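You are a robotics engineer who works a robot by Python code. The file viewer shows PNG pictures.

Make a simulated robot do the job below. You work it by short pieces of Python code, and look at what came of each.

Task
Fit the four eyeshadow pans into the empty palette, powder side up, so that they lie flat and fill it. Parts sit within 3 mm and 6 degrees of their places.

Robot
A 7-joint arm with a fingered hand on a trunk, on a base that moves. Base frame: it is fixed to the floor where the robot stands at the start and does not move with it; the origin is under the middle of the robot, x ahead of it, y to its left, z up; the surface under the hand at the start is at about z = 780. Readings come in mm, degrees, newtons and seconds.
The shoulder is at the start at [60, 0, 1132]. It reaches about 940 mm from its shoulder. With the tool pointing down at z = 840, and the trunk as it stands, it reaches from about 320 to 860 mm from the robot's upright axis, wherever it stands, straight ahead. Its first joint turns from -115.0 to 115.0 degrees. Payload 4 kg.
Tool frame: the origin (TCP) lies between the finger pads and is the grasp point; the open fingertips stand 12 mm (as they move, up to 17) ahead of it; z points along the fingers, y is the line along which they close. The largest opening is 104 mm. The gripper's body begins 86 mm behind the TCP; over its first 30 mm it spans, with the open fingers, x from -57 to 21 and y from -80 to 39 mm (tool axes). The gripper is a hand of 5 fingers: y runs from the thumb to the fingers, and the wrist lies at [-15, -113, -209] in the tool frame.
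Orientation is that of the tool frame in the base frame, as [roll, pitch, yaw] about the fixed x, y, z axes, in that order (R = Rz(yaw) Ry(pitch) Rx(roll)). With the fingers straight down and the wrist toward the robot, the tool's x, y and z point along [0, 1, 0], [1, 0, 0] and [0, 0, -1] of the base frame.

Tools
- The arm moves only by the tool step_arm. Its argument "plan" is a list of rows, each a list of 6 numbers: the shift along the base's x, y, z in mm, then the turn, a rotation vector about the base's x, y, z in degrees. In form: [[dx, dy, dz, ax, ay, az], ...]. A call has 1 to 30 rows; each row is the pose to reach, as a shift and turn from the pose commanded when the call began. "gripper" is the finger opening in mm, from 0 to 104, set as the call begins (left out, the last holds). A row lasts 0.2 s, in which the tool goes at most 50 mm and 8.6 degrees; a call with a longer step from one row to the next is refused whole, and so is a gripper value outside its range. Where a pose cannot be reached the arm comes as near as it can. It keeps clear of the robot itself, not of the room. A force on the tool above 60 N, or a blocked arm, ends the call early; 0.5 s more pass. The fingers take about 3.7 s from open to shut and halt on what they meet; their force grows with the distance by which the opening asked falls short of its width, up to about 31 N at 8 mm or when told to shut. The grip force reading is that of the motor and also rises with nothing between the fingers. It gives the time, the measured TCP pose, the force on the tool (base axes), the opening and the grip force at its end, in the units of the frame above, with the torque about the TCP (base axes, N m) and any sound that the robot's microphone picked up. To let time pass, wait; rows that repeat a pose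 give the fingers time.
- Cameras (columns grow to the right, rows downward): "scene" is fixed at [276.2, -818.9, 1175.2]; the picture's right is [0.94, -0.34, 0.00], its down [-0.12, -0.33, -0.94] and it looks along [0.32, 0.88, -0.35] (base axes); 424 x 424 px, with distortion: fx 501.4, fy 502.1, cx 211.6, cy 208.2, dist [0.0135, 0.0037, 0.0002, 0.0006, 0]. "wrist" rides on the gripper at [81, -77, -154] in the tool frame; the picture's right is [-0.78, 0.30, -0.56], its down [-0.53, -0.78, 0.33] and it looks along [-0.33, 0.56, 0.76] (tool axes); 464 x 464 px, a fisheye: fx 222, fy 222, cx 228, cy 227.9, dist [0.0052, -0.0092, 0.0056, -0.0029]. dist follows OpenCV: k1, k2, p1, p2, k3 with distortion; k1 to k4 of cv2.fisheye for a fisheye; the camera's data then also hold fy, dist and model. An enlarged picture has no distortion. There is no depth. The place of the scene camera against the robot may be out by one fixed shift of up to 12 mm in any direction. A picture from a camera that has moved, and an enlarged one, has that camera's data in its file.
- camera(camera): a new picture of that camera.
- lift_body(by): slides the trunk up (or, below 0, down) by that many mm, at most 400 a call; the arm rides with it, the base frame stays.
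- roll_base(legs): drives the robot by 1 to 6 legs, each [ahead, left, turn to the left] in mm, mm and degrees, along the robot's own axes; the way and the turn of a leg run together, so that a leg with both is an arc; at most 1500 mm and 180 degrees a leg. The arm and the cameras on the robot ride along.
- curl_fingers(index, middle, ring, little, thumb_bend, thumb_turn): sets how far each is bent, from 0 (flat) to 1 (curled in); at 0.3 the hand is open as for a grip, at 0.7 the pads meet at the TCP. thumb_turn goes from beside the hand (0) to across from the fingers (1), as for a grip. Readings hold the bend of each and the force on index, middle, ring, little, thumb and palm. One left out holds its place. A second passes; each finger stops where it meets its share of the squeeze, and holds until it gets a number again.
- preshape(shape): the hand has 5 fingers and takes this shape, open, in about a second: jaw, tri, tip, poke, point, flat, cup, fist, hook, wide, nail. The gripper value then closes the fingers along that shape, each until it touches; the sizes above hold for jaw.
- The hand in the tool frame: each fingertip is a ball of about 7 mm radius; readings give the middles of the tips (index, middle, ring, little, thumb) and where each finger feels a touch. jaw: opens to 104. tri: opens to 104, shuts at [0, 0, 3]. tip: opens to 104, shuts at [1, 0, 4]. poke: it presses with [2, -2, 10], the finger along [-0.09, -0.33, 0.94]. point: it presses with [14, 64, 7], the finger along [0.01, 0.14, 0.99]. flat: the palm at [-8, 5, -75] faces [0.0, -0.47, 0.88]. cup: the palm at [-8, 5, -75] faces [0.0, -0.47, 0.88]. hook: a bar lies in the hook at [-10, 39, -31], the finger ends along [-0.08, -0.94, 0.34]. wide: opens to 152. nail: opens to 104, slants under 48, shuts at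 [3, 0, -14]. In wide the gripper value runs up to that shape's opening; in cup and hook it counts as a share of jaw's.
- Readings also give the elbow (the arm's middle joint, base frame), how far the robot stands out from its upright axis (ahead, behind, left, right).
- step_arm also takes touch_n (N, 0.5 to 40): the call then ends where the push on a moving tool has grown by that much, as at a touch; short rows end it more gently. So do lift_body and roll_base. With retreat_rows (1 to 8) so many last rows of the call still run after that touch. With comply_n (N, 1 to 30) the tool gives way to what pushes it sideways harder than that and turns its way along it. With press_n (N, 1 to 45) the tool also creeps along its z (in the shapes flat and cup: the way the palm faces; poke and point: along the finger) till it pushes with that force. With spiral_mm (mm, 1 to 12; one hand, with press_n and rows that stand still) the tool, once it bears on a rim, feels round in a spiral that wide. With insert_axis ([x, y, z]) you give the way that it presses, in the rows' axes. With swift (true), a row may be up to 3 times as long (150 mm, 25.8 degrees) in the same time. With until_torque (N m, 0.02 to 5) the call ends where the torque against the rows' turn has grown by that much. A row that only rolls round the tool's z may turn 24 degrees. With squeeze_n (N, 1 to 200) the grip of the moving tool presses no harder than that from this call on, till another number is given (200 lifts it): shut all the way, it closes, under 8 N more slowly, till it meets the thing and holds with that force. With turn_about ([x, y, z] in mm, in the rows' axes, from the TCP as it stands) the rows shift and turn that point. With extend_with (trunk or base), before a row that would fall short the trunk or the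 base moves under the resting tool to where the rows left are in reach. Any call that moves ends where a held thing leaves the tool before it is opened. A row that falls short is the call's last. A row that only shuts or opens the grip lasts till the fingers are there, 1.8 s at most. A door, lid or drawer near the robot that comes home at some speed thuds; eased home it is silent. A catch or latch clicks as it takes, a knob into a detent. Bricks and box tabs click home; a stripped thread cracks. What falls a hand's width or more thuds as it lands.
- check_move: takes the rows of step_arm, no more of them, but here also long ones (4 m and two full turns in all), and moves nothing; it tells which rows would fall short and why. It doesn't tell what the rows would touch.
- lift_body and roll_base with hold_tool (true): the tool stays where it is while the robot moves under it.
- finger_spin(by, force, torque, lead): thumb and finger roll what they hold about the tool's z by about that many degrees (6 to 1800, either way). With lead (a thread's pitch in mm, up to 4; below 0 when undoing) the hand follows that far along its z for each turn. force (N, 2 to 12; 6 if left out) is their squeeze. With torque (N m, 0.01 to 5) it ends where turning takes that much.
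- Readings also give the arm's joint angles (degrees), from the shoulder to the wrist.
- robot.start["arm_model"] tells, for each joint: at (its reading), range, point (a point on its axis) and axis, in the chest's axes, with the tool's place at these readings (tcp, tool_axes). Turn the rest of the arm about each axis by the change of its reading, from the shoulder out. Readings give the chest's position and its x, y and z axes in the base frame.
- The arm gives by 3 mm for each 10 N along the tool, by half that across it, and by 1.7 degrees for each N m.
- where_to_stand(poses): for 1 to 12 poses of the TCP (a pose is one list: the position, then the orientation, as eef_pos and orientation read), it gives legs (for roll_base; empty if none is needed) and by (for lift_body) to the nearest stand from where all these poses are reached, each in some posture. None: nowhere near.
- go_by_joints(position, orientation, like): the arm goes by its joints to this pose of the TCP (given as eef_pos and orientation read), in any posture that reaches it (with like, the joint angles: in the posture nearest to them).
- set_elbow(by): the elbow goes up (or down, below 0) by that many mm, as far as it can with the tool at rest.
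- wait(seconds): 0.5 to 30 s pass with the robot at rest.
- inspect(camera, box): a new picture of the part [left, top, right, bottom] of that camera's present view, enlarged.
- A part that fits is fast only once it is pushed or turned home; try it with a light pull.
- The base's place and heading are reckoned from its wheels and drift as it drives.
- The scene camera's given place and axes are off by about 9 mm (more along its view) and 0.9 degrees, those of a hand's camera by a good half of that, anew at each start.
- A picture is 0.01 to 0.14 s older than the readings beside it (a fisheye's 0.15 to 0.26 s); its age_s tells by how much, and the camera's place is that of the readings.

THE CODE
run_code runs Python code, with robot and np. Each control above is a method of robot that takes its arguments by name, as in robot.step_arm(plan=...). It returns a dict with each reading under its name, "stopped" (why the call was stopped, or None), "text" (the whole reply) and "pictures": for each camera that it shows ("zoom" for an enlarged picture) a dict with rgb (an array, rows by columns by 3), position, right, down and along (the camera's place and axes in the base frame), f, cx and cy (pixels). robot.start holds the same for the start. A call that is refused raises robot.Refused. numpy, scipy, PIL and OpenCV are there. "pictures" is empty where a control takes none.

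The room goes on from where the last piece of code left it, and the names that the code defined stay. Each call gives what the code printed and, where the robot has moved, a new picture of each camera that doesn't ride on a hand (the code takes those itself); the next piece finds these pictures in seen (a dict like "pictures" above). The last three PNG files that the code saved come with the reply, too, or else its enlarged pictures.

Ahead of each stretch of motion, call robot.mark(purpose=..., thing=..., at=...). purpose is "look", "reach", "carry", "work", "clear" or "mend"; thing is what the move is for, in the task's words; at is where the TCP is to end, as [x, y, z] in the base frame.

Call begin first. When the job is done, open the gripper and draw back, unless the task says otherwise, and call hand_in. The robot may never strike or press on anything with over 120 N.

Request:
begin()

```text
The code runs in /workdir/runs/start0.
time: 0.0
eef_pos: [468.9, -228.9, 1072.1]
orientation: [-180.0, 0.1, 90.0]
force: [-0.7, -0.3, -1.0]
wrist_torque: [-0.01, 0.0, -0.02]
finger_gap: 103.8
grip_force: 0.1
shape: jaw
bend: [0.3, 0.3, 0.3, 0.3, 0.3, 0.97]
finger forces: [0.0, 0.0, 0.0, 0.0, 0.1, 0.1]
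fingertips: [[6.0, 57.9, 3.1], [-11.6, 58.7, 4.5], [-28.0, 58.4, 0.5], [-43.2, 56.9, -19.6], [0.8, -58.8, 2.0]]
joint angles: [38.0, 14.4, -1.9, 108.3, 43.1, 35.1, -70.9]
elbow: [127.8, -56.1, 1472.5]
trunk travel left (down, up): [-712.0, 278.0]
robot x, y, heading: [-1.6, 0.9, 0.0]
stands out: [544.0, 276.0, 276.0, 300.0]
chest position: [0.8, 0.6, 1131.7]
chest axes: [[1.0, 0.0, -0.0009], [0.0, 1.0, 0.0001], [0.0009, -0.0001, 1.0]]
at 0 s; pictures: scene
```

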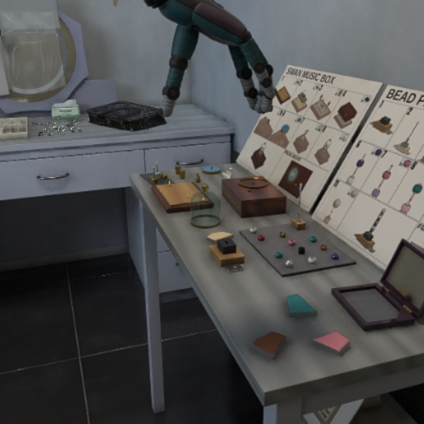

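```python
import numpy as np, cv2
from PIL import Image
print(robot.start.keys())
print(robot.start['arm_model'])
p=robot.start['pictures']['scene']
print({k:v for k,v in p.items() if k!='rgb'})
r=robot.camera(camera='wrist')
w=r['pictures']['wrist']
print({k:v for k,v in w.items() if k!='rgb'})
Image.fromarray(w['rgb']).resize((928,928),Image.LANCZOS).save('w.png')
r=robot.inspect(camera='scene',box=[230,210,424,404])
z=r['pictures']['zoom']
print({k:v for k,v in z.items() if k!='rgb'}, z['rgb'].shape)
Image.fromarray(z['rgb']).save('z1.png')
r=robot.inspect(camera='scene',box=[130,130,330,330])
z2=r['pictures']['zoom']
Image.fromarray(z2['rgb']).save('z2.png')
```

```text
dict_keys(['stopped', 'text', 'time', 'eef_pos', 'orientation', 'force', 'wrist_torque', 'finger_gap', 'grip_force', 'shape', 'bend', 'finger forces', 'fingertips', 'joint angles', 'elbow', 'trunk travel left (down, up)', 'robot x, y, heading', 'stands out', 'chest position', 'chest axes', 'pictures', 'arm_model'])
{'at': [38.04, 14.38, -1.91, 108.28, 43.08, 35.14, -70.86], 'range': [[-112.0, 112.0], [-18.0, 155.0], [-147.0, 147.0], [2.0, 152.0], [-164.0, 164.0], [-115.0, 115.0], [-172.0, 172.0]], 'point': [[59.1, 0.1, -99.8], [59.0, 0.1, 0.2], [79.4, -16.0, 101.9], [127.1, -53.5, 339.3], [199.2, -114.3, 278.9], [352.4, -243.7, 150.6], [394.6, -243.6, 94.8]], 'axis': [[0.0009, -0.0001, -1.0], [0.6162, 0.7876, 0.0005], [0.1947, -0.153, 0.9689], [0.6413, 0.7672, -0.0077], [0.6436, -0.5434, -0.5389], [0.7537, 0.3277, 0.5697], [0.6028, 0.0004, -0.7979]], 'slides': [False, False, False, False, False, False, False], 'tcp': [466.1, -228.6, -58.4], 'tool_axes': [[-0.0001, 1.0, 0.0004], [1.0, 0.0001, 0.0013], [0.0013, 0.0004, -1.0]]}
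{'position': array([ 276.2, -818.9, 1175.2]), 'right': array([ 0.9413, -0.3377,  0.    ]), 'down': array([-0.1198, -0.3339, -0.935 ]), 'along': array([ 0.3157,  0.88  , -0.3548]), 'f': 501.4, 'cx': 211.6, 'cy': 208.2, 'fy': 502.1, 'dist': array([0.0135, 0.0037, 0.0002, 0.0006, 0.    ]), 'model': 'radial', 'age_s': 0.038}
{'position': array([ 390.9, -148.7, 1225.8]), 'right': array([ 0.2956, -0.7765,  0.5565]), 'down': array([-0.7766, -0.5346, -0.3334]), 'along': array([ 0.5564, -0.3336, -0.761 ]), 'f': 222.0, 'cx': 228.0, 'cy': 227.9, 'fy': 222.0, 'dist': array([ 0.0052, -0.0092,  0.0056, -0.0029]), 'model': 'fisheye', 'age_s': 0.192}
{'position': array([ 276.2, -818.9, 1175.2]), 'right': array([ 0.9413, -0.3377,  0.    ]), 'down': array([-0.1198, -0.3339, -0.935 ]), 'along': array([ 0.3157,  0.88  , -0.3548]), 'f': 1099.0, 'cx': -40.2, 'cy': -3.9, 'age_s': 0.038} (424, 424, 3)
at 0 s; pictures: w.png, z1.png, z2.png
```

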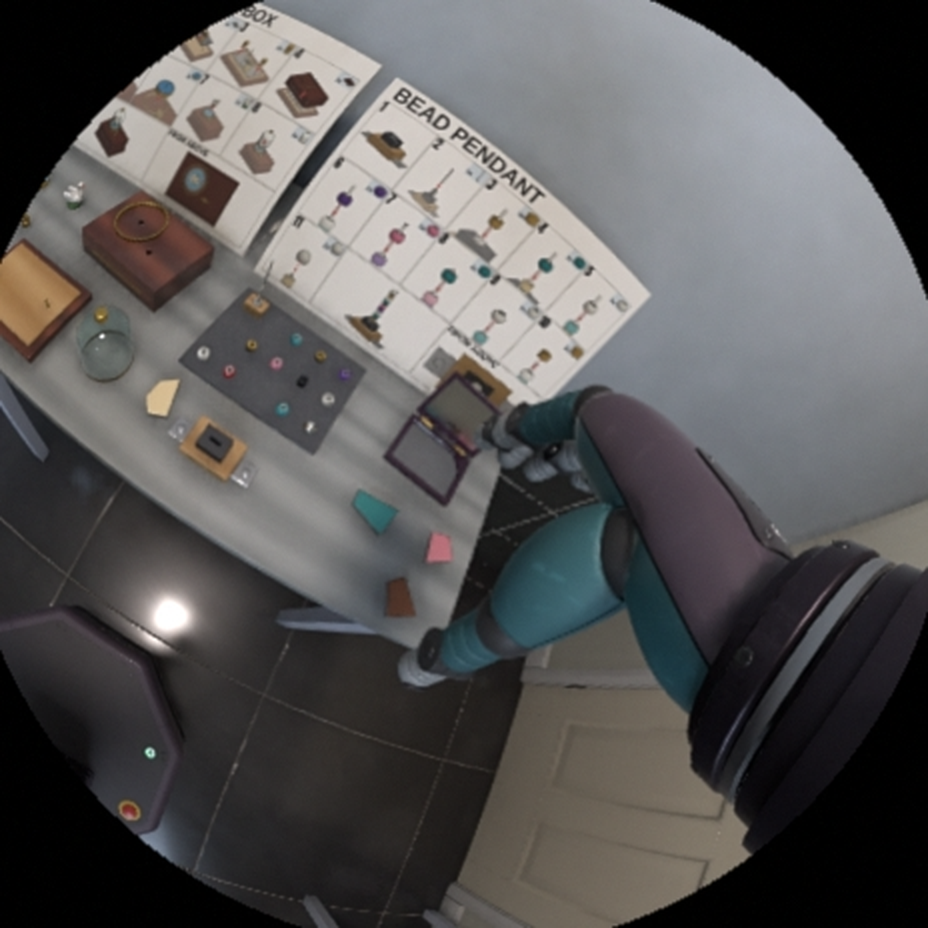

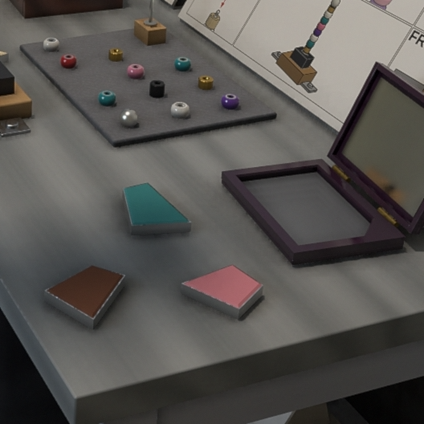

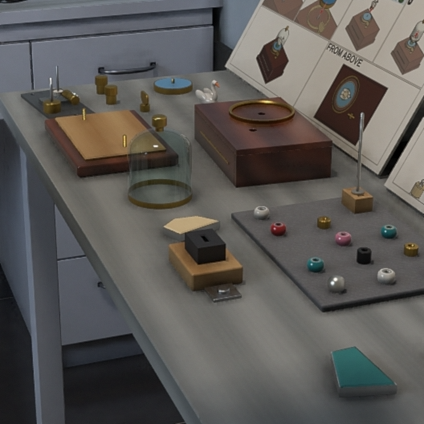

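```python
def zoom(cam,box):
    return robot.inspect(camera=cam,box=[float(b) if False else int(round(b)) for b in box])['pictures']['zoom']
S={}
S['teal']=zoom('scene',[270,273,334,337])
S['brown']=zoom('scene',[237,313,301,377])
S['pink']=zoom('scene',[300,311,364,375])
S['cream']=zoom('scene',[192,208,256,272])
S['pal']=zoom('scene',[324,235,424,335])
def tile(ims,n=2):
    rows=[]
    for i in range(0,len(ims),n):
        r=list(ims[i:i+n])
        while len(r)<n: r.append(np.zeros_like(ims[0]))
        rows.append(np.hstack(r))
    return np.vstack(rows)
Image.fromarray(tile([S[k]['rgb'] for k in ['teal','brown','pink','cream']])).resize((1272,1272),Image.LANCZOS).save('a.png')
Image.fromarray(S['pal']['rgb']).resize((1272,1272),Image.LANCZOS).save('b.png')
for k in S: print(k,S[k]['f'],S[k]['cx'],S[k]['cy'])
```

```text
teal 3326.7 -387.1 -428.8
brown 3326.7 -168.3 -693.0
pink 3331.1 -586.0 -680.3
cream 3322.5 129.8 1.5
pal 2132.9 -476.8 -113.5
at 0 s; pictures: a.png, b.png
```

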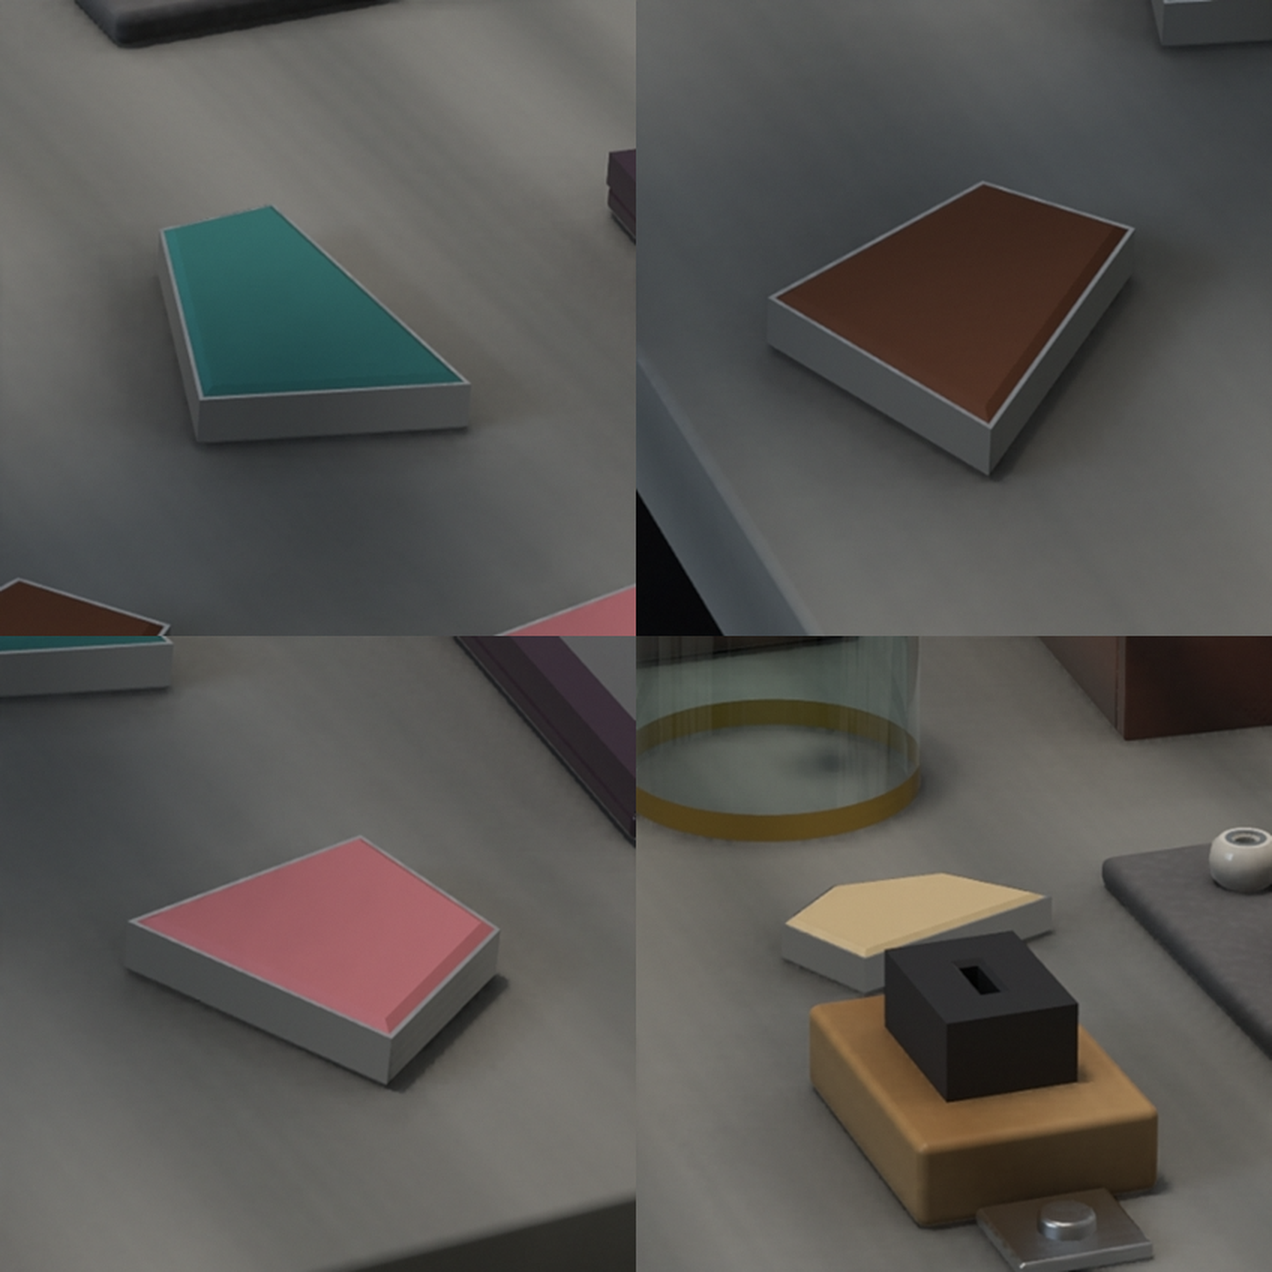

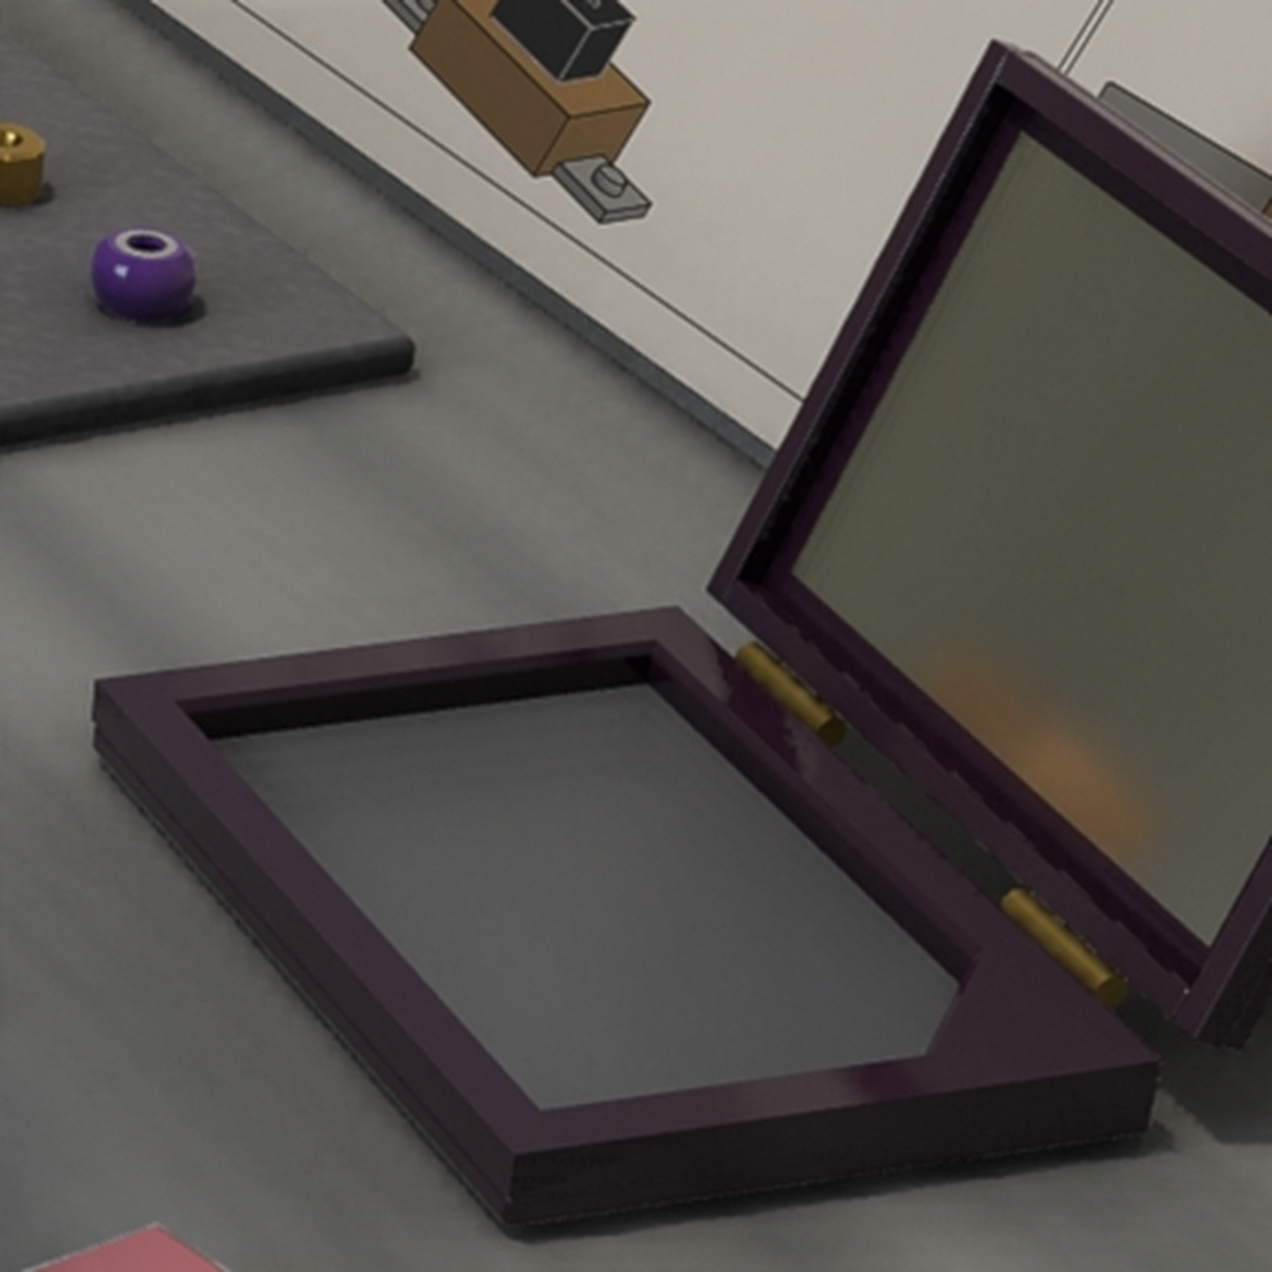

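```python
W={}
W['three']=zoom('wrist',[160,235,240,315])
W['cream']=zoom('wrist',[50,168,130,248])
W['pal']=zoom('wrist',[185,178,265,258])
for k in W: print(k,{a:b for a,b in W[k].items() if a!='rgb'},W[k]['rgb'].shape)
for k in W: Image.fromarray(W[k]['rgb']).resize((928,928),Image.LANCZOS).save('w_'+k+'.png')
```

```text
three {'position': array([ 390.9, -148.7, 1225.8]), 'right': array([ 0.2956, -0.7765,  0.5565]), 'down': array([-0.7766, -0.5346, -0.3334]), 'along': array([ 0.5564, -0.3336, -0.761 ]), 'f': 1172.0, 'cx': 394.1, 'cy': -37.5, 'age_s': 0.192} (464, 464, 3)
cream {'position': array([ 390.9, -148.7, 1225.8]), 'right': array([ 0.2956, -0.7765,  0.5565]), 'down': array([-0.7766, -0.5346, -0.3334]), 'along': array([ 0.5564, -0.3336, -0.761 ]), 'f': 779.0, 'cx': 832.8, 'cy': 326.3, 'age_s': 0.192} (464, 464, 3)
pal {'position': array([ 390.9, -148.7, 1225.8]), 'right': array([ 0.2956, -0.7765,  0.5565]), 'down': array([-0.7766, -0.5346, -0.3334]), 'along': array([ 0.5564, -0.3336, -0.761 ]), 'f': 1252.1, 'cx': 249.9, 'cy': 290.5, 'age_s': 0.192} (464, 464, 3)
at 0 s; pictures: w_three.png, w_cream.png, w_pal.png
```

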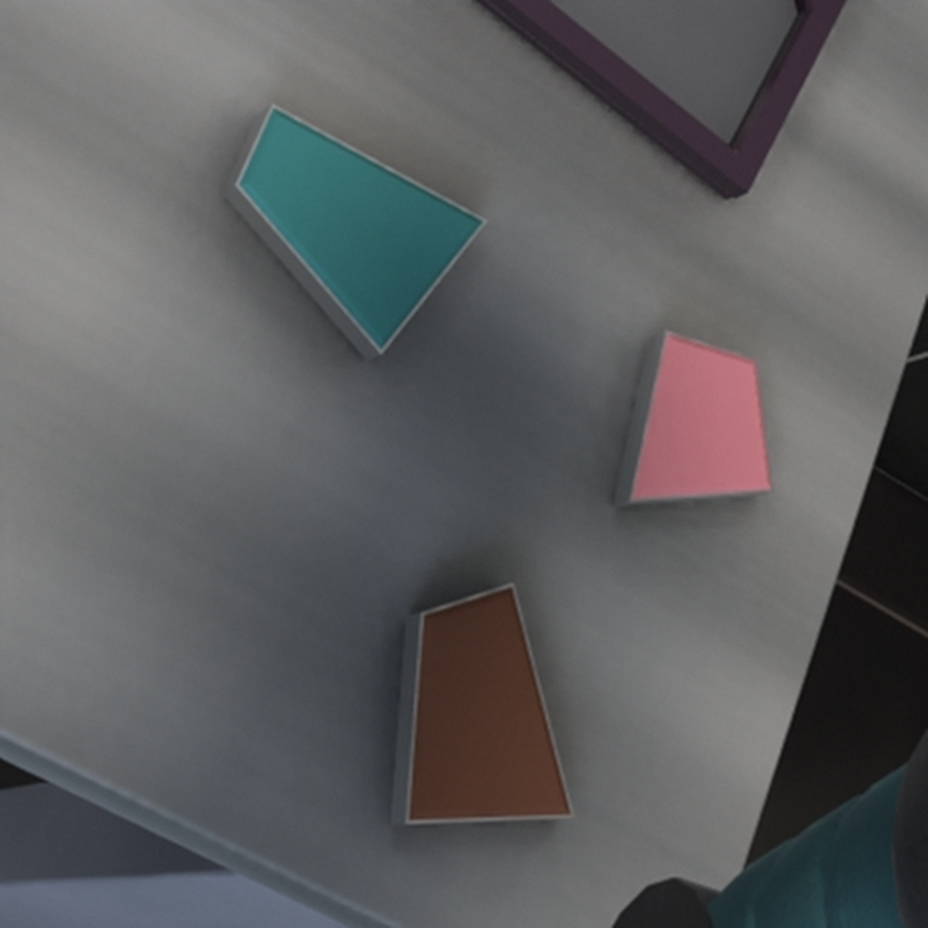

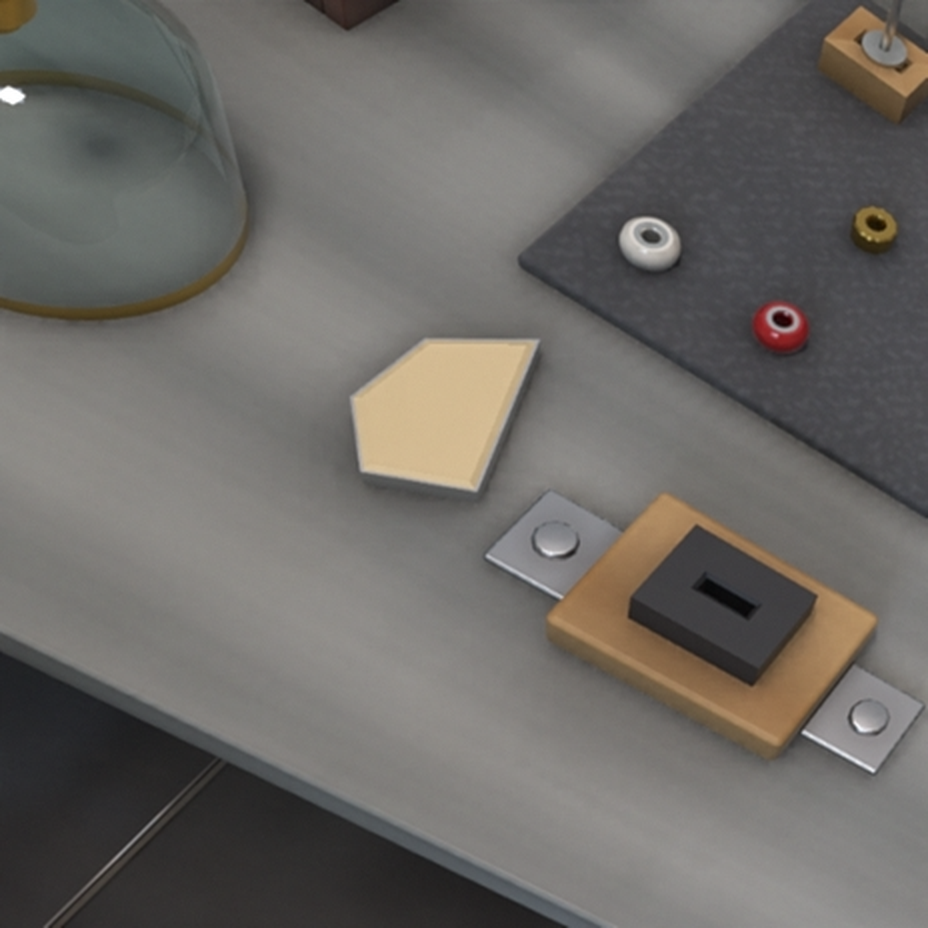

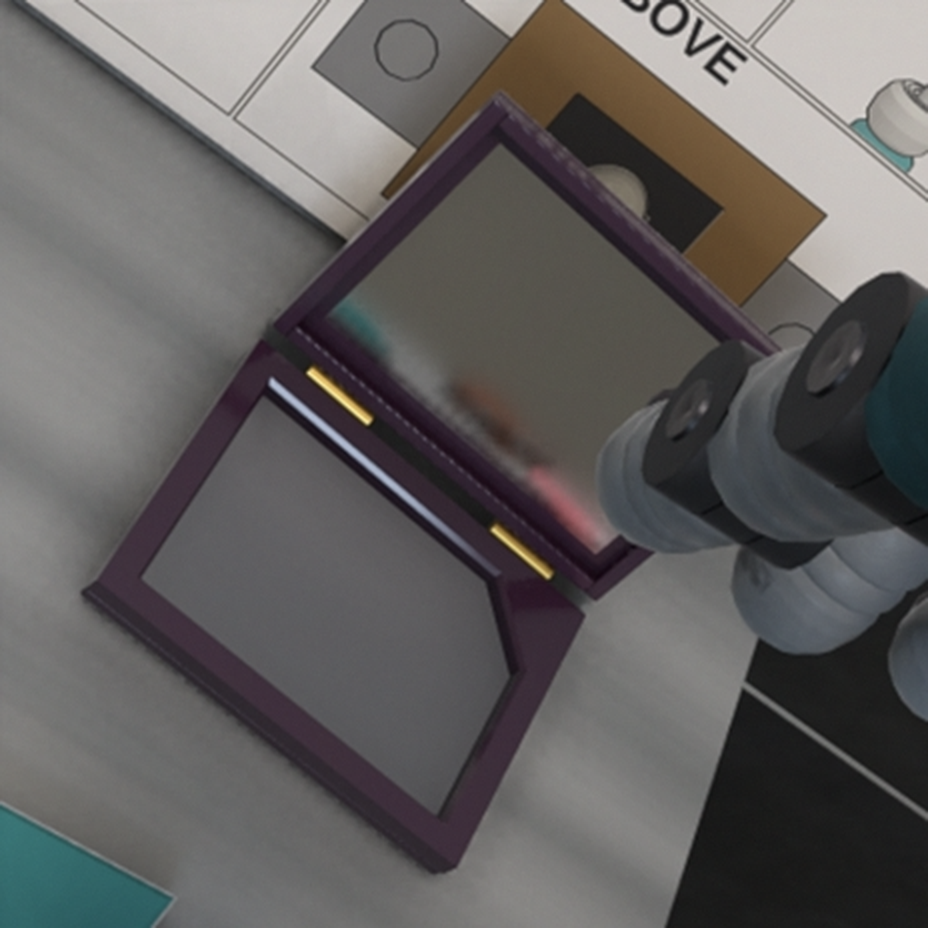

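```python
np.set_printoptions(precision=2,suppress=True,linewidth=160)
from scipy.spatial.transform import Rotation as Rot
from scipy.optimize import least_squares
def ray(p,uv):
    d=(uv[0]-p['cx'])/p['f']*p['right']+(uv[1]-p['cy'])/p['f']*p['down']+p['along']
    return d/np.linalg.norm(d)
def onz(p,uv,z):
    d=ray(p,uv); return p['position']+d*(z-p['position'][2])/d[2]
def proj(p,X):
    X=np.asarray(X,float)-p['position']
    M=np.linalg.inv(np.array([p['right'],p['down'],p['along']]).T)
    c=X@M.T
    return np.stack([p['cx']+p['f']*c[...,0]/c[...,2],p['cy']+p['f']*c[...,1]/c[...,2]],-1)
def tri(obs):
    A=np.zeros((3,3));b=np.zeros(3)
    for p,uv in obs:
        d=ray(p,uv);M=np.eye(3)-np.outer(d,d);A+=M;b+=M@p['position']
    X=np.linalg.solve(A,b)
    e=[np.linalg.norm(np.cross(X-p['position'],ray(p,uv))) for p,uv in obs]
    return X,e
def un(pts,s,o=(0,0)): return (np.array(pts,float)-o+0.5)/s-0.5
sp={'teal':un([(161,232),(271,205),(470,383),(199,399)],1.5),
'brown':un([(769,297),(982,181),(1135,229),(991,425)],1.5,(636,0)),
'pink':un([(129,921),(360,836),(499,929),(390,1036)],1.5,(0,636)),
'cream':un([(784,925),(833,886),(943,873),(1051,896),(865,958)],1.5,(636,636)),
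'pal':un([(176,702),(657,640),(980,952),(928,1053),(540,1110)],3)}
wp={'teal':un([(236,185),(273,105),(486,221),(381,353)],2),
'brown':un([(407,823),(420,613),(514,584),(573,817)],2),
'pink':un([(630,502),(667,331),(756,360),(771,490)],2),
'cream':un([(360,472),(351,397),(425,339),(540,339),(477,491)],2),
'pal':un([(141,578),(272,377),(502,575),(524,670),(443,820)],2)}
wk={'teal':'three','brown':'three','pink':'three','cream':'cream','pal':'pal'}
def desc(P):
    P=np.array(P)[:,:2];E=np.roll(P,-1,0)-P
    L=np.linalg.norm(E,axis=1);a=np.degrees(np.arctan2(E[:,1],E[:,0]))
    ang=180-np.abs((a-np.roll(a,1)+180)%360-180)
    ar=0.5*np.sum(P[:,0]*np.roll(P[:,1],-1)-P[:,1]*np.roll(P[:,0],-1))
    return f"len {L} ang {ang} dir {a} area {ar:.0f}"
for k in sp:
    print(k)
    for a,b in zip(sp[k],wp[k]):
        X,e=tri([(S[k],a),(W[wk[k]],b)]);print(X,np.array(e),onz(S[k],a,787),onz(W[wk[k]],b,787))
    print(desc([onz(S[k],a,787) for a in sp[k]]))
    print(desc([onz(W[wk[k]],a,787) for a in wp[k]]))
```

```text
teal
[ 588.18 -249.74  789.9 ] [8.72 8.72] [ 601.39 -241.71  787.  ] [ 580.15 -247.73  787.  ]
[ 607.15 -248.99  790.12] [8.54 8.54] [ 620.77 -240.29  787.  ] [ 599.4  -247.04  787.  ]
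[ 609.52 -301.65  790.15] [8.61 8.61] [ 623.37 -293.58  787.  ] [ 601.71 -299.52  787.  ]
[ 572.1  -291.96  790.33] [8.53 8.53] [ 585.12 -284.25  787.  ] [ 564.47 -290.11  787.  ]
len [19.43 53.35 39.36 45.54] ang [115.14  88.59  73.51  82.77] dir [  4.2  -87.21 166.3   69.07] area -1407
len [19.26 52.54 38.42 45.19] ang [112.37  90.46  73.29  83.87] dir [  2.07 -87.47 165.82  69.69] area -1369
brown
[ 493.13 -334.5   790.69] [8.55 8.55] [ 504.74 -328.49  787.  ] [ 485.41 -333.24  787.  ]
[ 529.55 -321.16  790.35] [8.67 8.67] [ 541.84 -314.64  787.  ] [ 521.72 -319.46  787.  ]
[ 543.41 -337.82  790.39] [8.59 8.59] [ 555.97 -331.19  787.  ] [ 535.72 -336.07  787.  ]
[ 507.92 -367.63  790.66] [8.64 8.64] [ 519.97 -361.74  787.  ] [ 500.17 -366.21  787.  ]
len [39.6  21.75 47.21 36.57] ang [ 85.85 110.03  89.83  74.29] dir [  20.46  -49.51 -139.68  114.61] area -1236
len [38.84 21.72 46.61 36.13] ang [ 86.67 109.34  90.17  73.82] dir [  20.79  -49.87 -139.7   114.12] area -1207
pink
[ 570.5  -356.14  790.4 ] [8.46 8.46] [ 583.54 -349.28  787.  ] [ 562.99 -354.23  787.  ]
[ 608.74 -350.46  790.31] [8.2 8.2] [ 622.25 -343.09  787.  ] [ 601.46 -348.42  787.  ]
[ 614.09 -373.87  790.13] [8.3 8.3] [ 627.7  -366.96  787.  ] [ 606.62 -371.58  787.  ]
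[ 588.85 -387.76  790.17] [8.28 8.28] [ 601.91 -381.41  787.  ] [ 581.44 -385.61  787.  ]
len [39.2  24.49 29.56 37.01] ang [ 69.33  93.78 106.38  90.51] dir [   9.1   -77.13 -150.75  119.77] area -1026
len [38.91 23.73 28.83 36.4 ] ang [ 68.14  93.97 106.56  91.33] dir [   8.6   -77.43 -150.87  120.46] area -985
cream
[546.55 -11.46 791.91] [9.79 9.79] [561.2    2.05 787.  ] [538.13  -8.62 787.  ]
[561.08   1.23 792.33] [9.62 9.62] [576.26  16.34 787.  ] [553.05   4.19 787.  ]
[583.26   0.22 791.82] [9.57 9.57] [598.63  15.04 787.  ] [575.16   2.86 787.  ]
[598.91 -16.75 791.44] [9.45 9.45] [614.29  -2.42 787.  ] [590.8  -14.41 787.  ]
[555.79 -31.41 792.11] [9.46 9.46] [570.53 -17.41 787.  ] [547.81 -28.74 787.  ]
len [20.76 22.4  23.45 46.26 21.58] ang [107.9  133.18 135.22  67.02  96.69] dir [  43.49   -3.33  -48.11 -161.09  115.6 ] area -1094
len [19.66 22.15 23.3  45.32 22.33] ang [104.96 135.92 135.61  66.26  97.25] dir [  40.64   -3.44  -47.83 -161.56  115.68] area -1063
pal
[ 665.69 -265.64  793.18] [8.4 8.4] [ 683.83 -251.57  787.  ] [ 659.84 -264.32  787.  ]
[ 727.98 -272.67  792.87] [8.07 8.07] [ 747.32 -258.52  787.  ] [ 722.51 -271.28  787.  ]
[ 718.44 -341.88  793.22] [7.82 7.82] [ 737.57 -329.33  787.  ] [ 713.53 -340.87  787.  ]
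[ 700.37 -355.62  792.83] [8. 8.] [ 718.74 -344.03  787.  ] [ 694.91 -354.43  787.  ]
[ 655.86 -349.69  792.44] [7.98 7.98] [ 672.4  -339.02  787.  ] [ 650.03 -348.49  787.  ]
len [63.87 71.48 23.89 46.61 88.19] ang [ 91.21  88.4  135.82 135.85  88.72] dir [  -6.24  -97.84 -142.03  173.83   82.55] area -5463
len [63.05 70.17 23.03 45.27 84.74] ang [ 90.32  88.98 133.4  136.42  90.88] dir [  -6.33  -97.35 -143.95  172.47   83.35] area -5206
at 0 s; pictures: none, as the robot has not moved
```

```python
H={}
H['s']=zoom('scene',[145,0,295,150])
H['s_f']=zoom('scene',[225,55,289,119])
H['s_t']=zoom('scene',[140,60,204,124])
H['w_f']=zoom('wrist',[230,180,310,260])
H['w_t']=zoom('wrist',[180,285,260,365])
Image.fromarray(H['s']['rgb']).resize((848,848),Image.LANCZOS).save('a.png')
Image.fromarray(tile([H['s_t']['rgb'],H['s_f']['rgb']])).resize((1696,848),Image.LANCZOS).save('b.png')
Image.fromarray(tile([H['w_t']['rgb'],H['w_f']['rgb']])).resize((1856,928),Image.LANCZOS).save('c.png')
st=robot.start
def Rof(r): return Rot.from_euler('xyz',r['orientation'],degrees=True).as_matrix()
def tipsW(r): return np.array(r['eef_pos'])+np.array(r['fingertips'])@Rof(r).T
T=tipsW(st)
for k in H: print(k,(proj(H[k],T)+0.5)*2)
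```

```text
s [[530.48 601.89]
 [564.39 620.34]
 [593.66 613.93]
 [619.18 528.71]
 [ 29.95 631.31]]
s_f [[ 182.6   683.16]
 [ 262.17  726.46]
 [ 330.87  711.43]
 [ 390.75  511.43]
 [-991.9   752.19]]
s_t [[1308.75  616.86]
 [1388.22  660.1 ]
 [1456.83  645.09]
 [1516.64  445.35]
 [ 135.73  685.8 ]]
w_f [[  94.95  408.5 ]
 [ 230.82  511.55]
 [ 384.92  592.51]
 [ 654.62  622.59]
 [-319.97 1788.78]]
w_t [[ 648.61 -653.86]
 [ 762.21 -567.7 ]
 [ 891.05 -500.01]
 [1116.54 -474.86]
 [ 301.71  500.17]]
at 0 s; pictures: a.png, b.png, c.png
```

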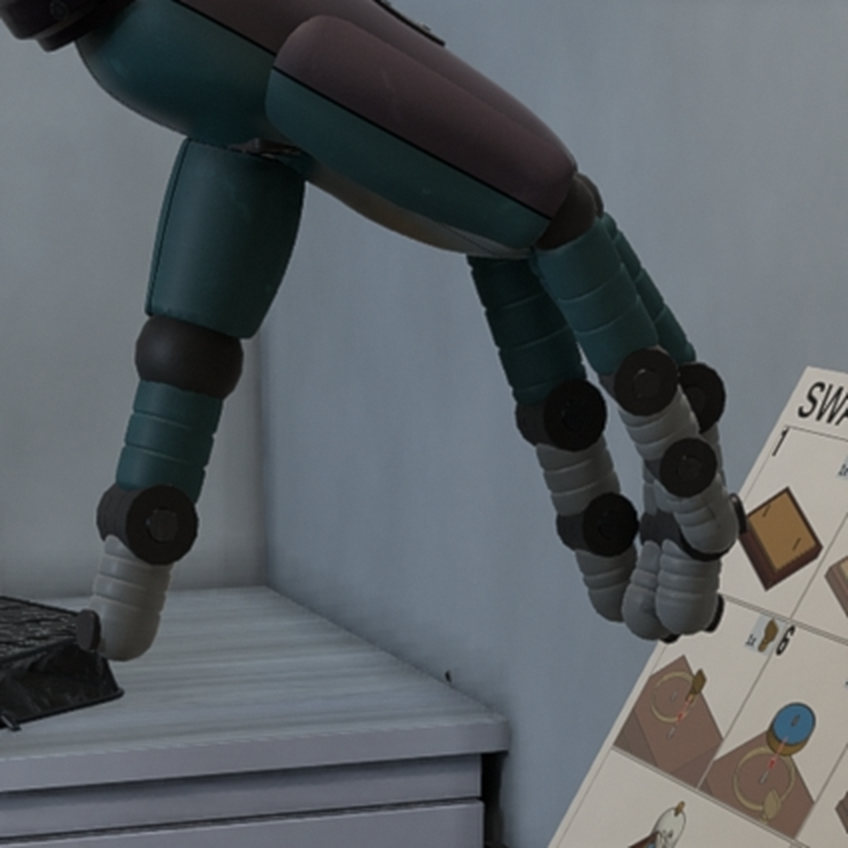

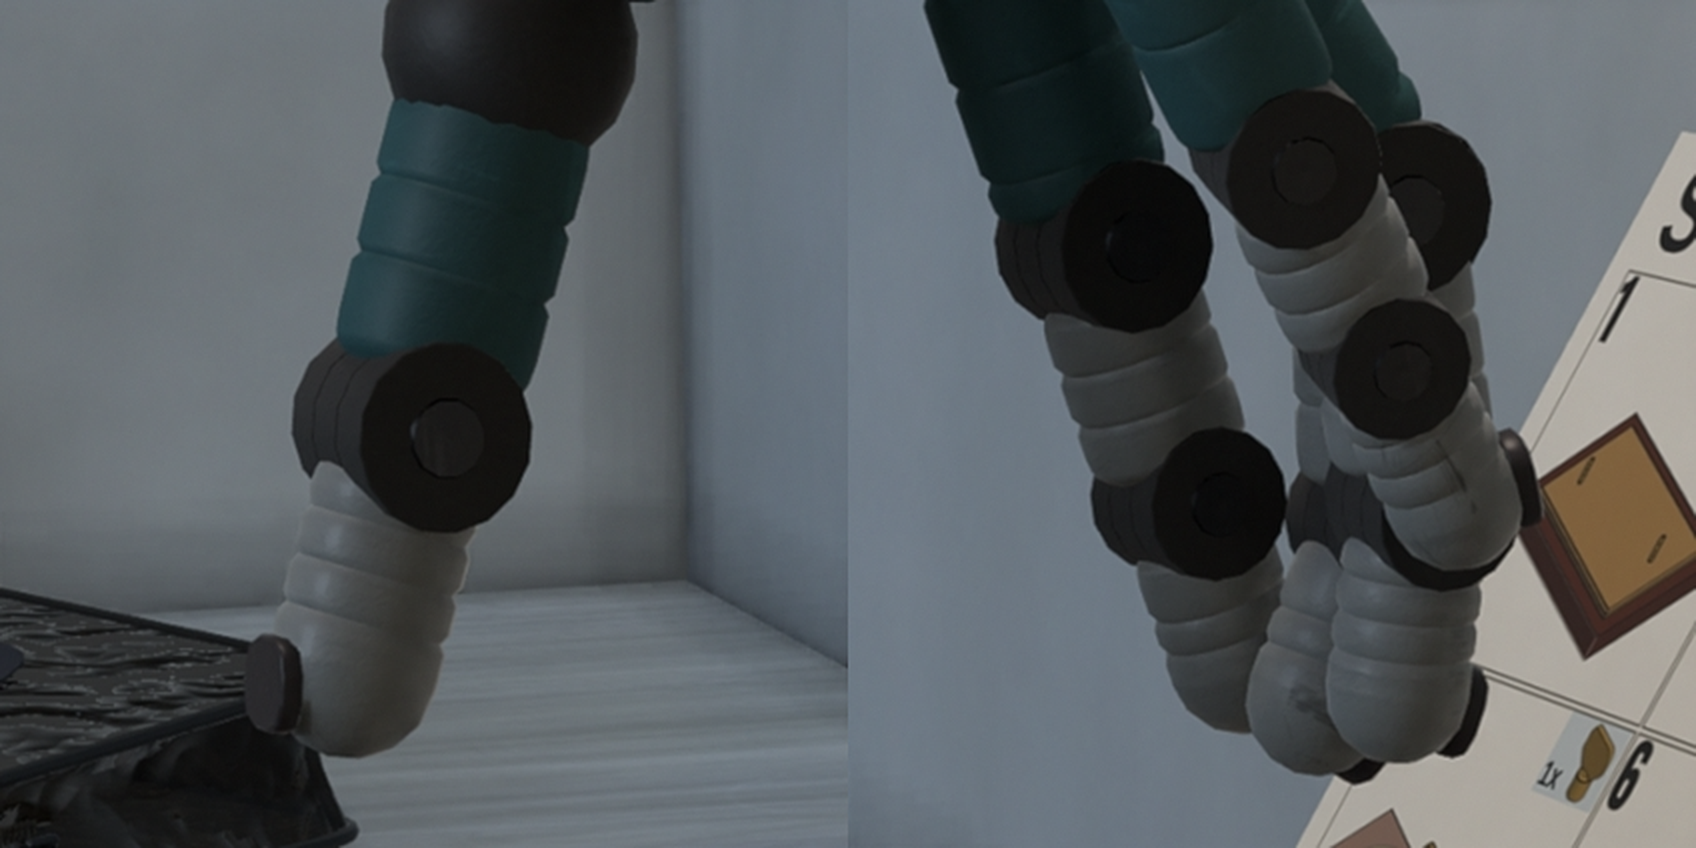

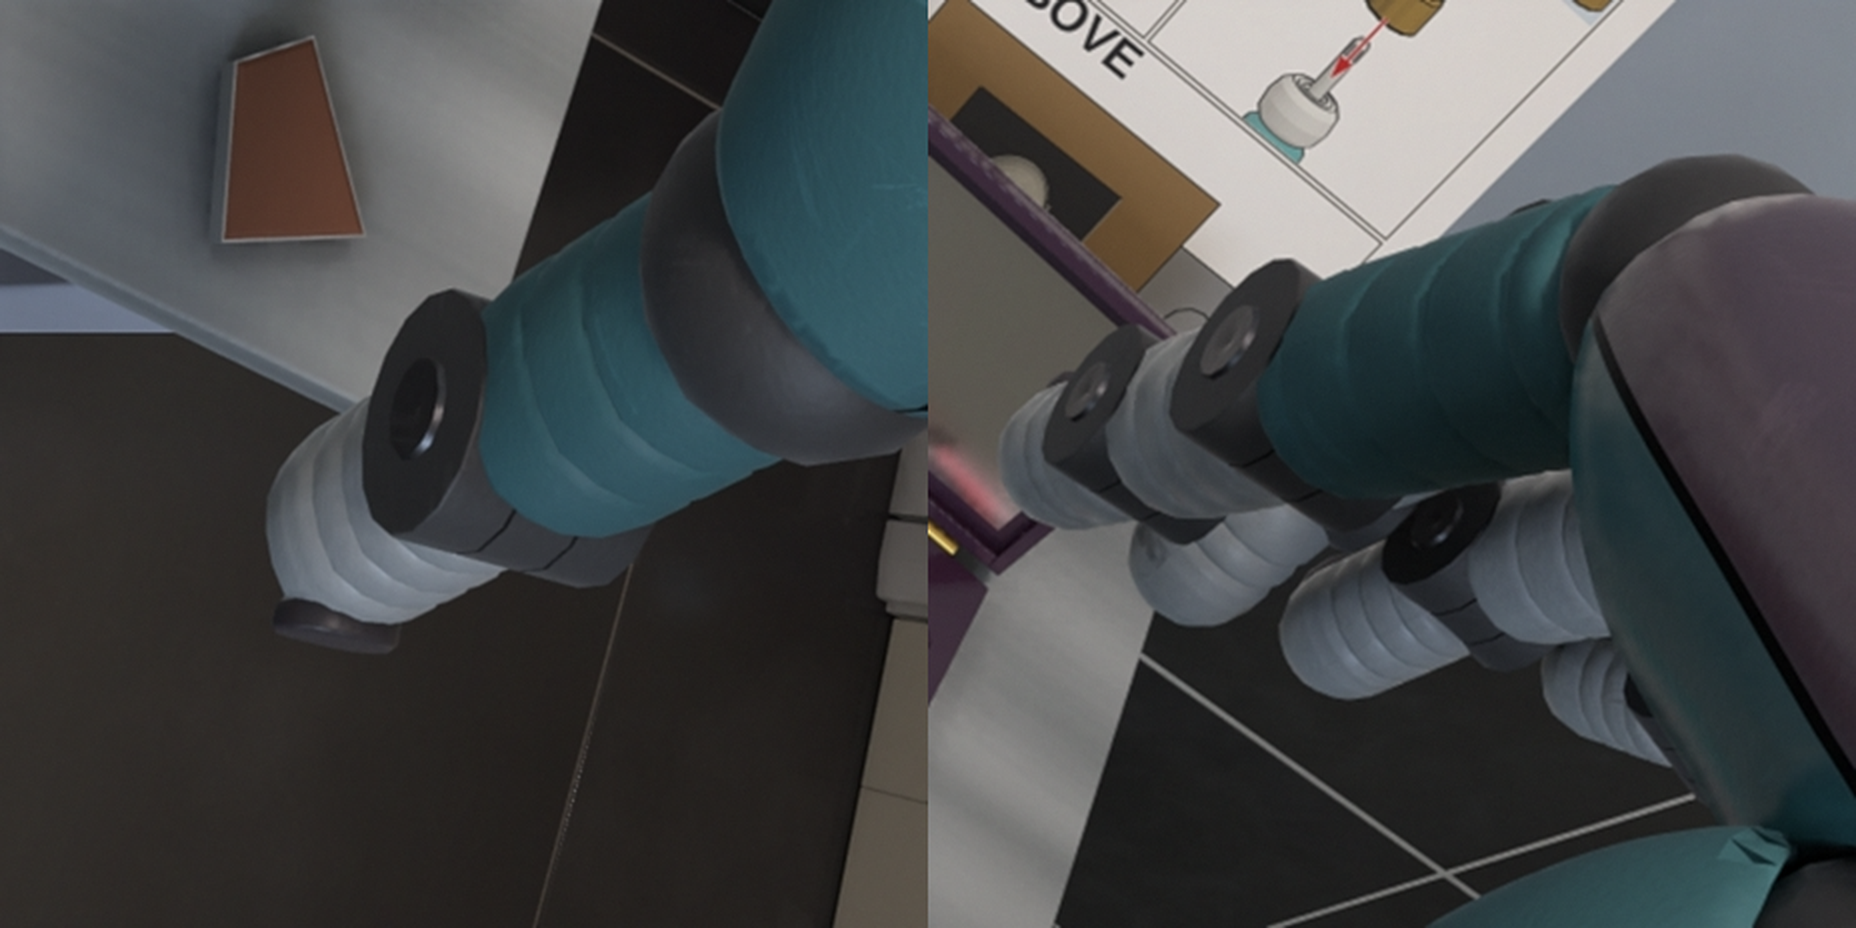

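```python
from scipy.ndimage import map_coordinates, gaussian_filter
def camM(p):
    M=np.array([p['right'],p['down'],p['along']]).T
    U,_,Vt=np.linalg.svd(M); return U@Vt
def corr(p,*ds):
    M=camM(p);pos=np.array(p['position'],float)
    for d in ds:
        pos=pos+M@d[:3]; M=M@Rot.from_rotvec(np.radians(d[3:6])).as_matrix()
    q=dict(p);q['position']=pos;q['right'],q['down'],q['along']=M.T
    return q
def feat(p,kind):
    lab=cv2.cvtColor(p['rgb'].astype(np.float32)/255,cv2.COLOR_RGB2Lab)
    lab=gaussian_filter(lab,(0.7,0.7,0))
    if kind=='chroma': return np.hypot(lab[...,1],lab[...,2])
    if kind=='L': return lab[...,0]
    if kind=='teal': return -lab[...,1]
    if kind=='pink': return lab[...,1]
    if kind=='brown': return 0.7*lab[...,1]+0.7*lab[...,2]
    if kind=='cream': return lab[...,2]
    if kind=='floor': return lab[...,0]-lab[...,1]
def edgepts(F,a,b,cen,rng=4,t0=0.1,t1=0.9,n=24,sign=1,minc=1.0):
    # F is high on the side of cen (sign=1)
    a=np.array(a);b=np.array(b);d=(b-a)/np.linalg.norm(b-a);nn=np.array([-d[1],d[0]])
    if nn@(cen-a)<0: nn=-nn
    s=np.arange(-rng,rng+.01,0.25);out=[]
    for t in np.linspace(t0,t1,n):
        c=a+t*(b-a)
        if not(rng+2<c[0]<F.shape[1]-rng-3 and rng+2<c[1]<F.shape[0]-rng-3): continue
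        pr=np.mean([map_coordinates(F,((c+o*d)[None]+s[:,None]*nn).T[::-1],order=1) for o in(-1.5,-.5,.5,1.5)],0)
        g=gaussian_filter(np.gradient(pr,s),2)*sign
        i=g.argmax()
        if 0<i<len(s)-1 and g[i]>minc:
            off=0.5*(g[i-1]-g[i+1])/(g[i-1]-2*g[i]+g[i+1])
            out.append(c+(s[i]+off*.25)*nn)
    return np.array(out).reshape(-1,2)
def fitline(P):
    vx,vy,x,y=cv2.fitLine(P.astype(np.float32),cv2.DIST_HUBER,0.3,0.01,0.001).ravel()
    n=np.array([-vy,vx]);return np.r_[n,-n@[x,y]]
def refine(p,poly,kind,rng=5):
    F=feat(p,kind);poly=np.array(poly)
    for it in range(2):
        cen=poly.mean(0);n=len(poly)
        Ls=[fitline(edgepts(F,poly[i],poly[(i+1)%n],cen,rng)) for i in range(n)]
        q=np.array([np.cross(Ls[i-1],Ls[i]) for i in range(n)]);poly=q[:,:2]/q[:,2:]
    return poly
pans=['teal','brown','pink','cream']
spr={k:refine(S[k],sp[k],k) for k in pans}
wpr={k:refine(W[wk[k]],wp[k],k) for k in pans}
def draw(p,polys,s=2,pts=None,cols=None):
    im=cv2.resize(p['rgb'],None,fx=s,fy=s,interpolation=cv2.INTER_CUBIC)
    for j,P in enumerate(polys):
        cv2.polylines(im,[np.round(((np.array(P)+.5)*s-.5)*16).astype(np.int32)],True,(cols[j] if cols else (255,255,0)),1,cv2.LINE_AA,4)
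    if pts is not None:
        for q in pts: cv2.circle(im,tuple(np.round(((np.array(q)+.5)*s-.5)*16).astype(int).tolist()),24,(255,0,0),-1,cv2.LINE_AA,4)
    return im
Image.fromarray(tile([draw(S[k],[spr[k]]) for k in pans])).save('a.png')
W['pal2']=zoom('wrist',[188,200,244,256])
S['palL']=zoom('scene',[326,262,390,326])
S['palR']=zoom('scene',[356,278,420,342])
def gam(im,g=0.55): return (255*(im/255.)**g).astype(np.uint8)
Image.fromarray(gam(draw(W['pal2'],[],3))).save('b.png')
Image.fromarray(gam(tile([draw(S['palL'],[],2),draw(S['palR'],[],2)]))).save('c.png')
for k in pans:
    print(k);print(desc([onz(S[k],a,789) for a in spr[k]]));print(desc([onz(W[wk[k]],a,787) for a in wpr[k]]))
```

```text
teal
len [18.68 52.27 37.55 45.2 ] ang [113.58  89.11  74.11  83.2 ] dir [  2.98 -87.91 166.2   69.4 ] area -1330
len [18.43 51.59 37.32 44.36] ang [113.14  89.84  73.35  83.68] dir [  2.75 -87.41 165.93  69.61] area -1298
brown
len [38.3  20.33 46.09 35.14] ang [ 86.62 110.14  90.16  73.08] dir [  20.48  -49.38 -139.22  113.86] area -1140
len [37.7  20.23 45.33 34.97] ang [ 85.89 110.92  89.72  73.47] dir [  20.08  -49.   -139.28  114.19] area -1116
pink
len [37.96 23.69 28.79 35.81] ang [ 69.89  93.27 107.    89.84] dir [   9.31  -77.42 -150.42  119.42] area -964
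len [37.58 23.54 28.47 35.82] ang [ 69.26  94.26 106.36  90.12] dir [   8.87  -76.87 -150.51  119.61] area -951
cream
len [20.33 21.67 23.07 45.57 21.66] ang [107.23 135.81 133.69  67.93  95.32] dir [  41.52   -2.66  -48.97 -161.03  114.29] area -1060
len [18.84 21.84 22.03 43.8  21.3 ] ang [106.57 135.13 134.8   67.2   96.3 ] dir [  41.36   -3.51  -48.71 -161.51  114.79] area -987
at 0 s; pictures: a.png, b.png, c.png
```

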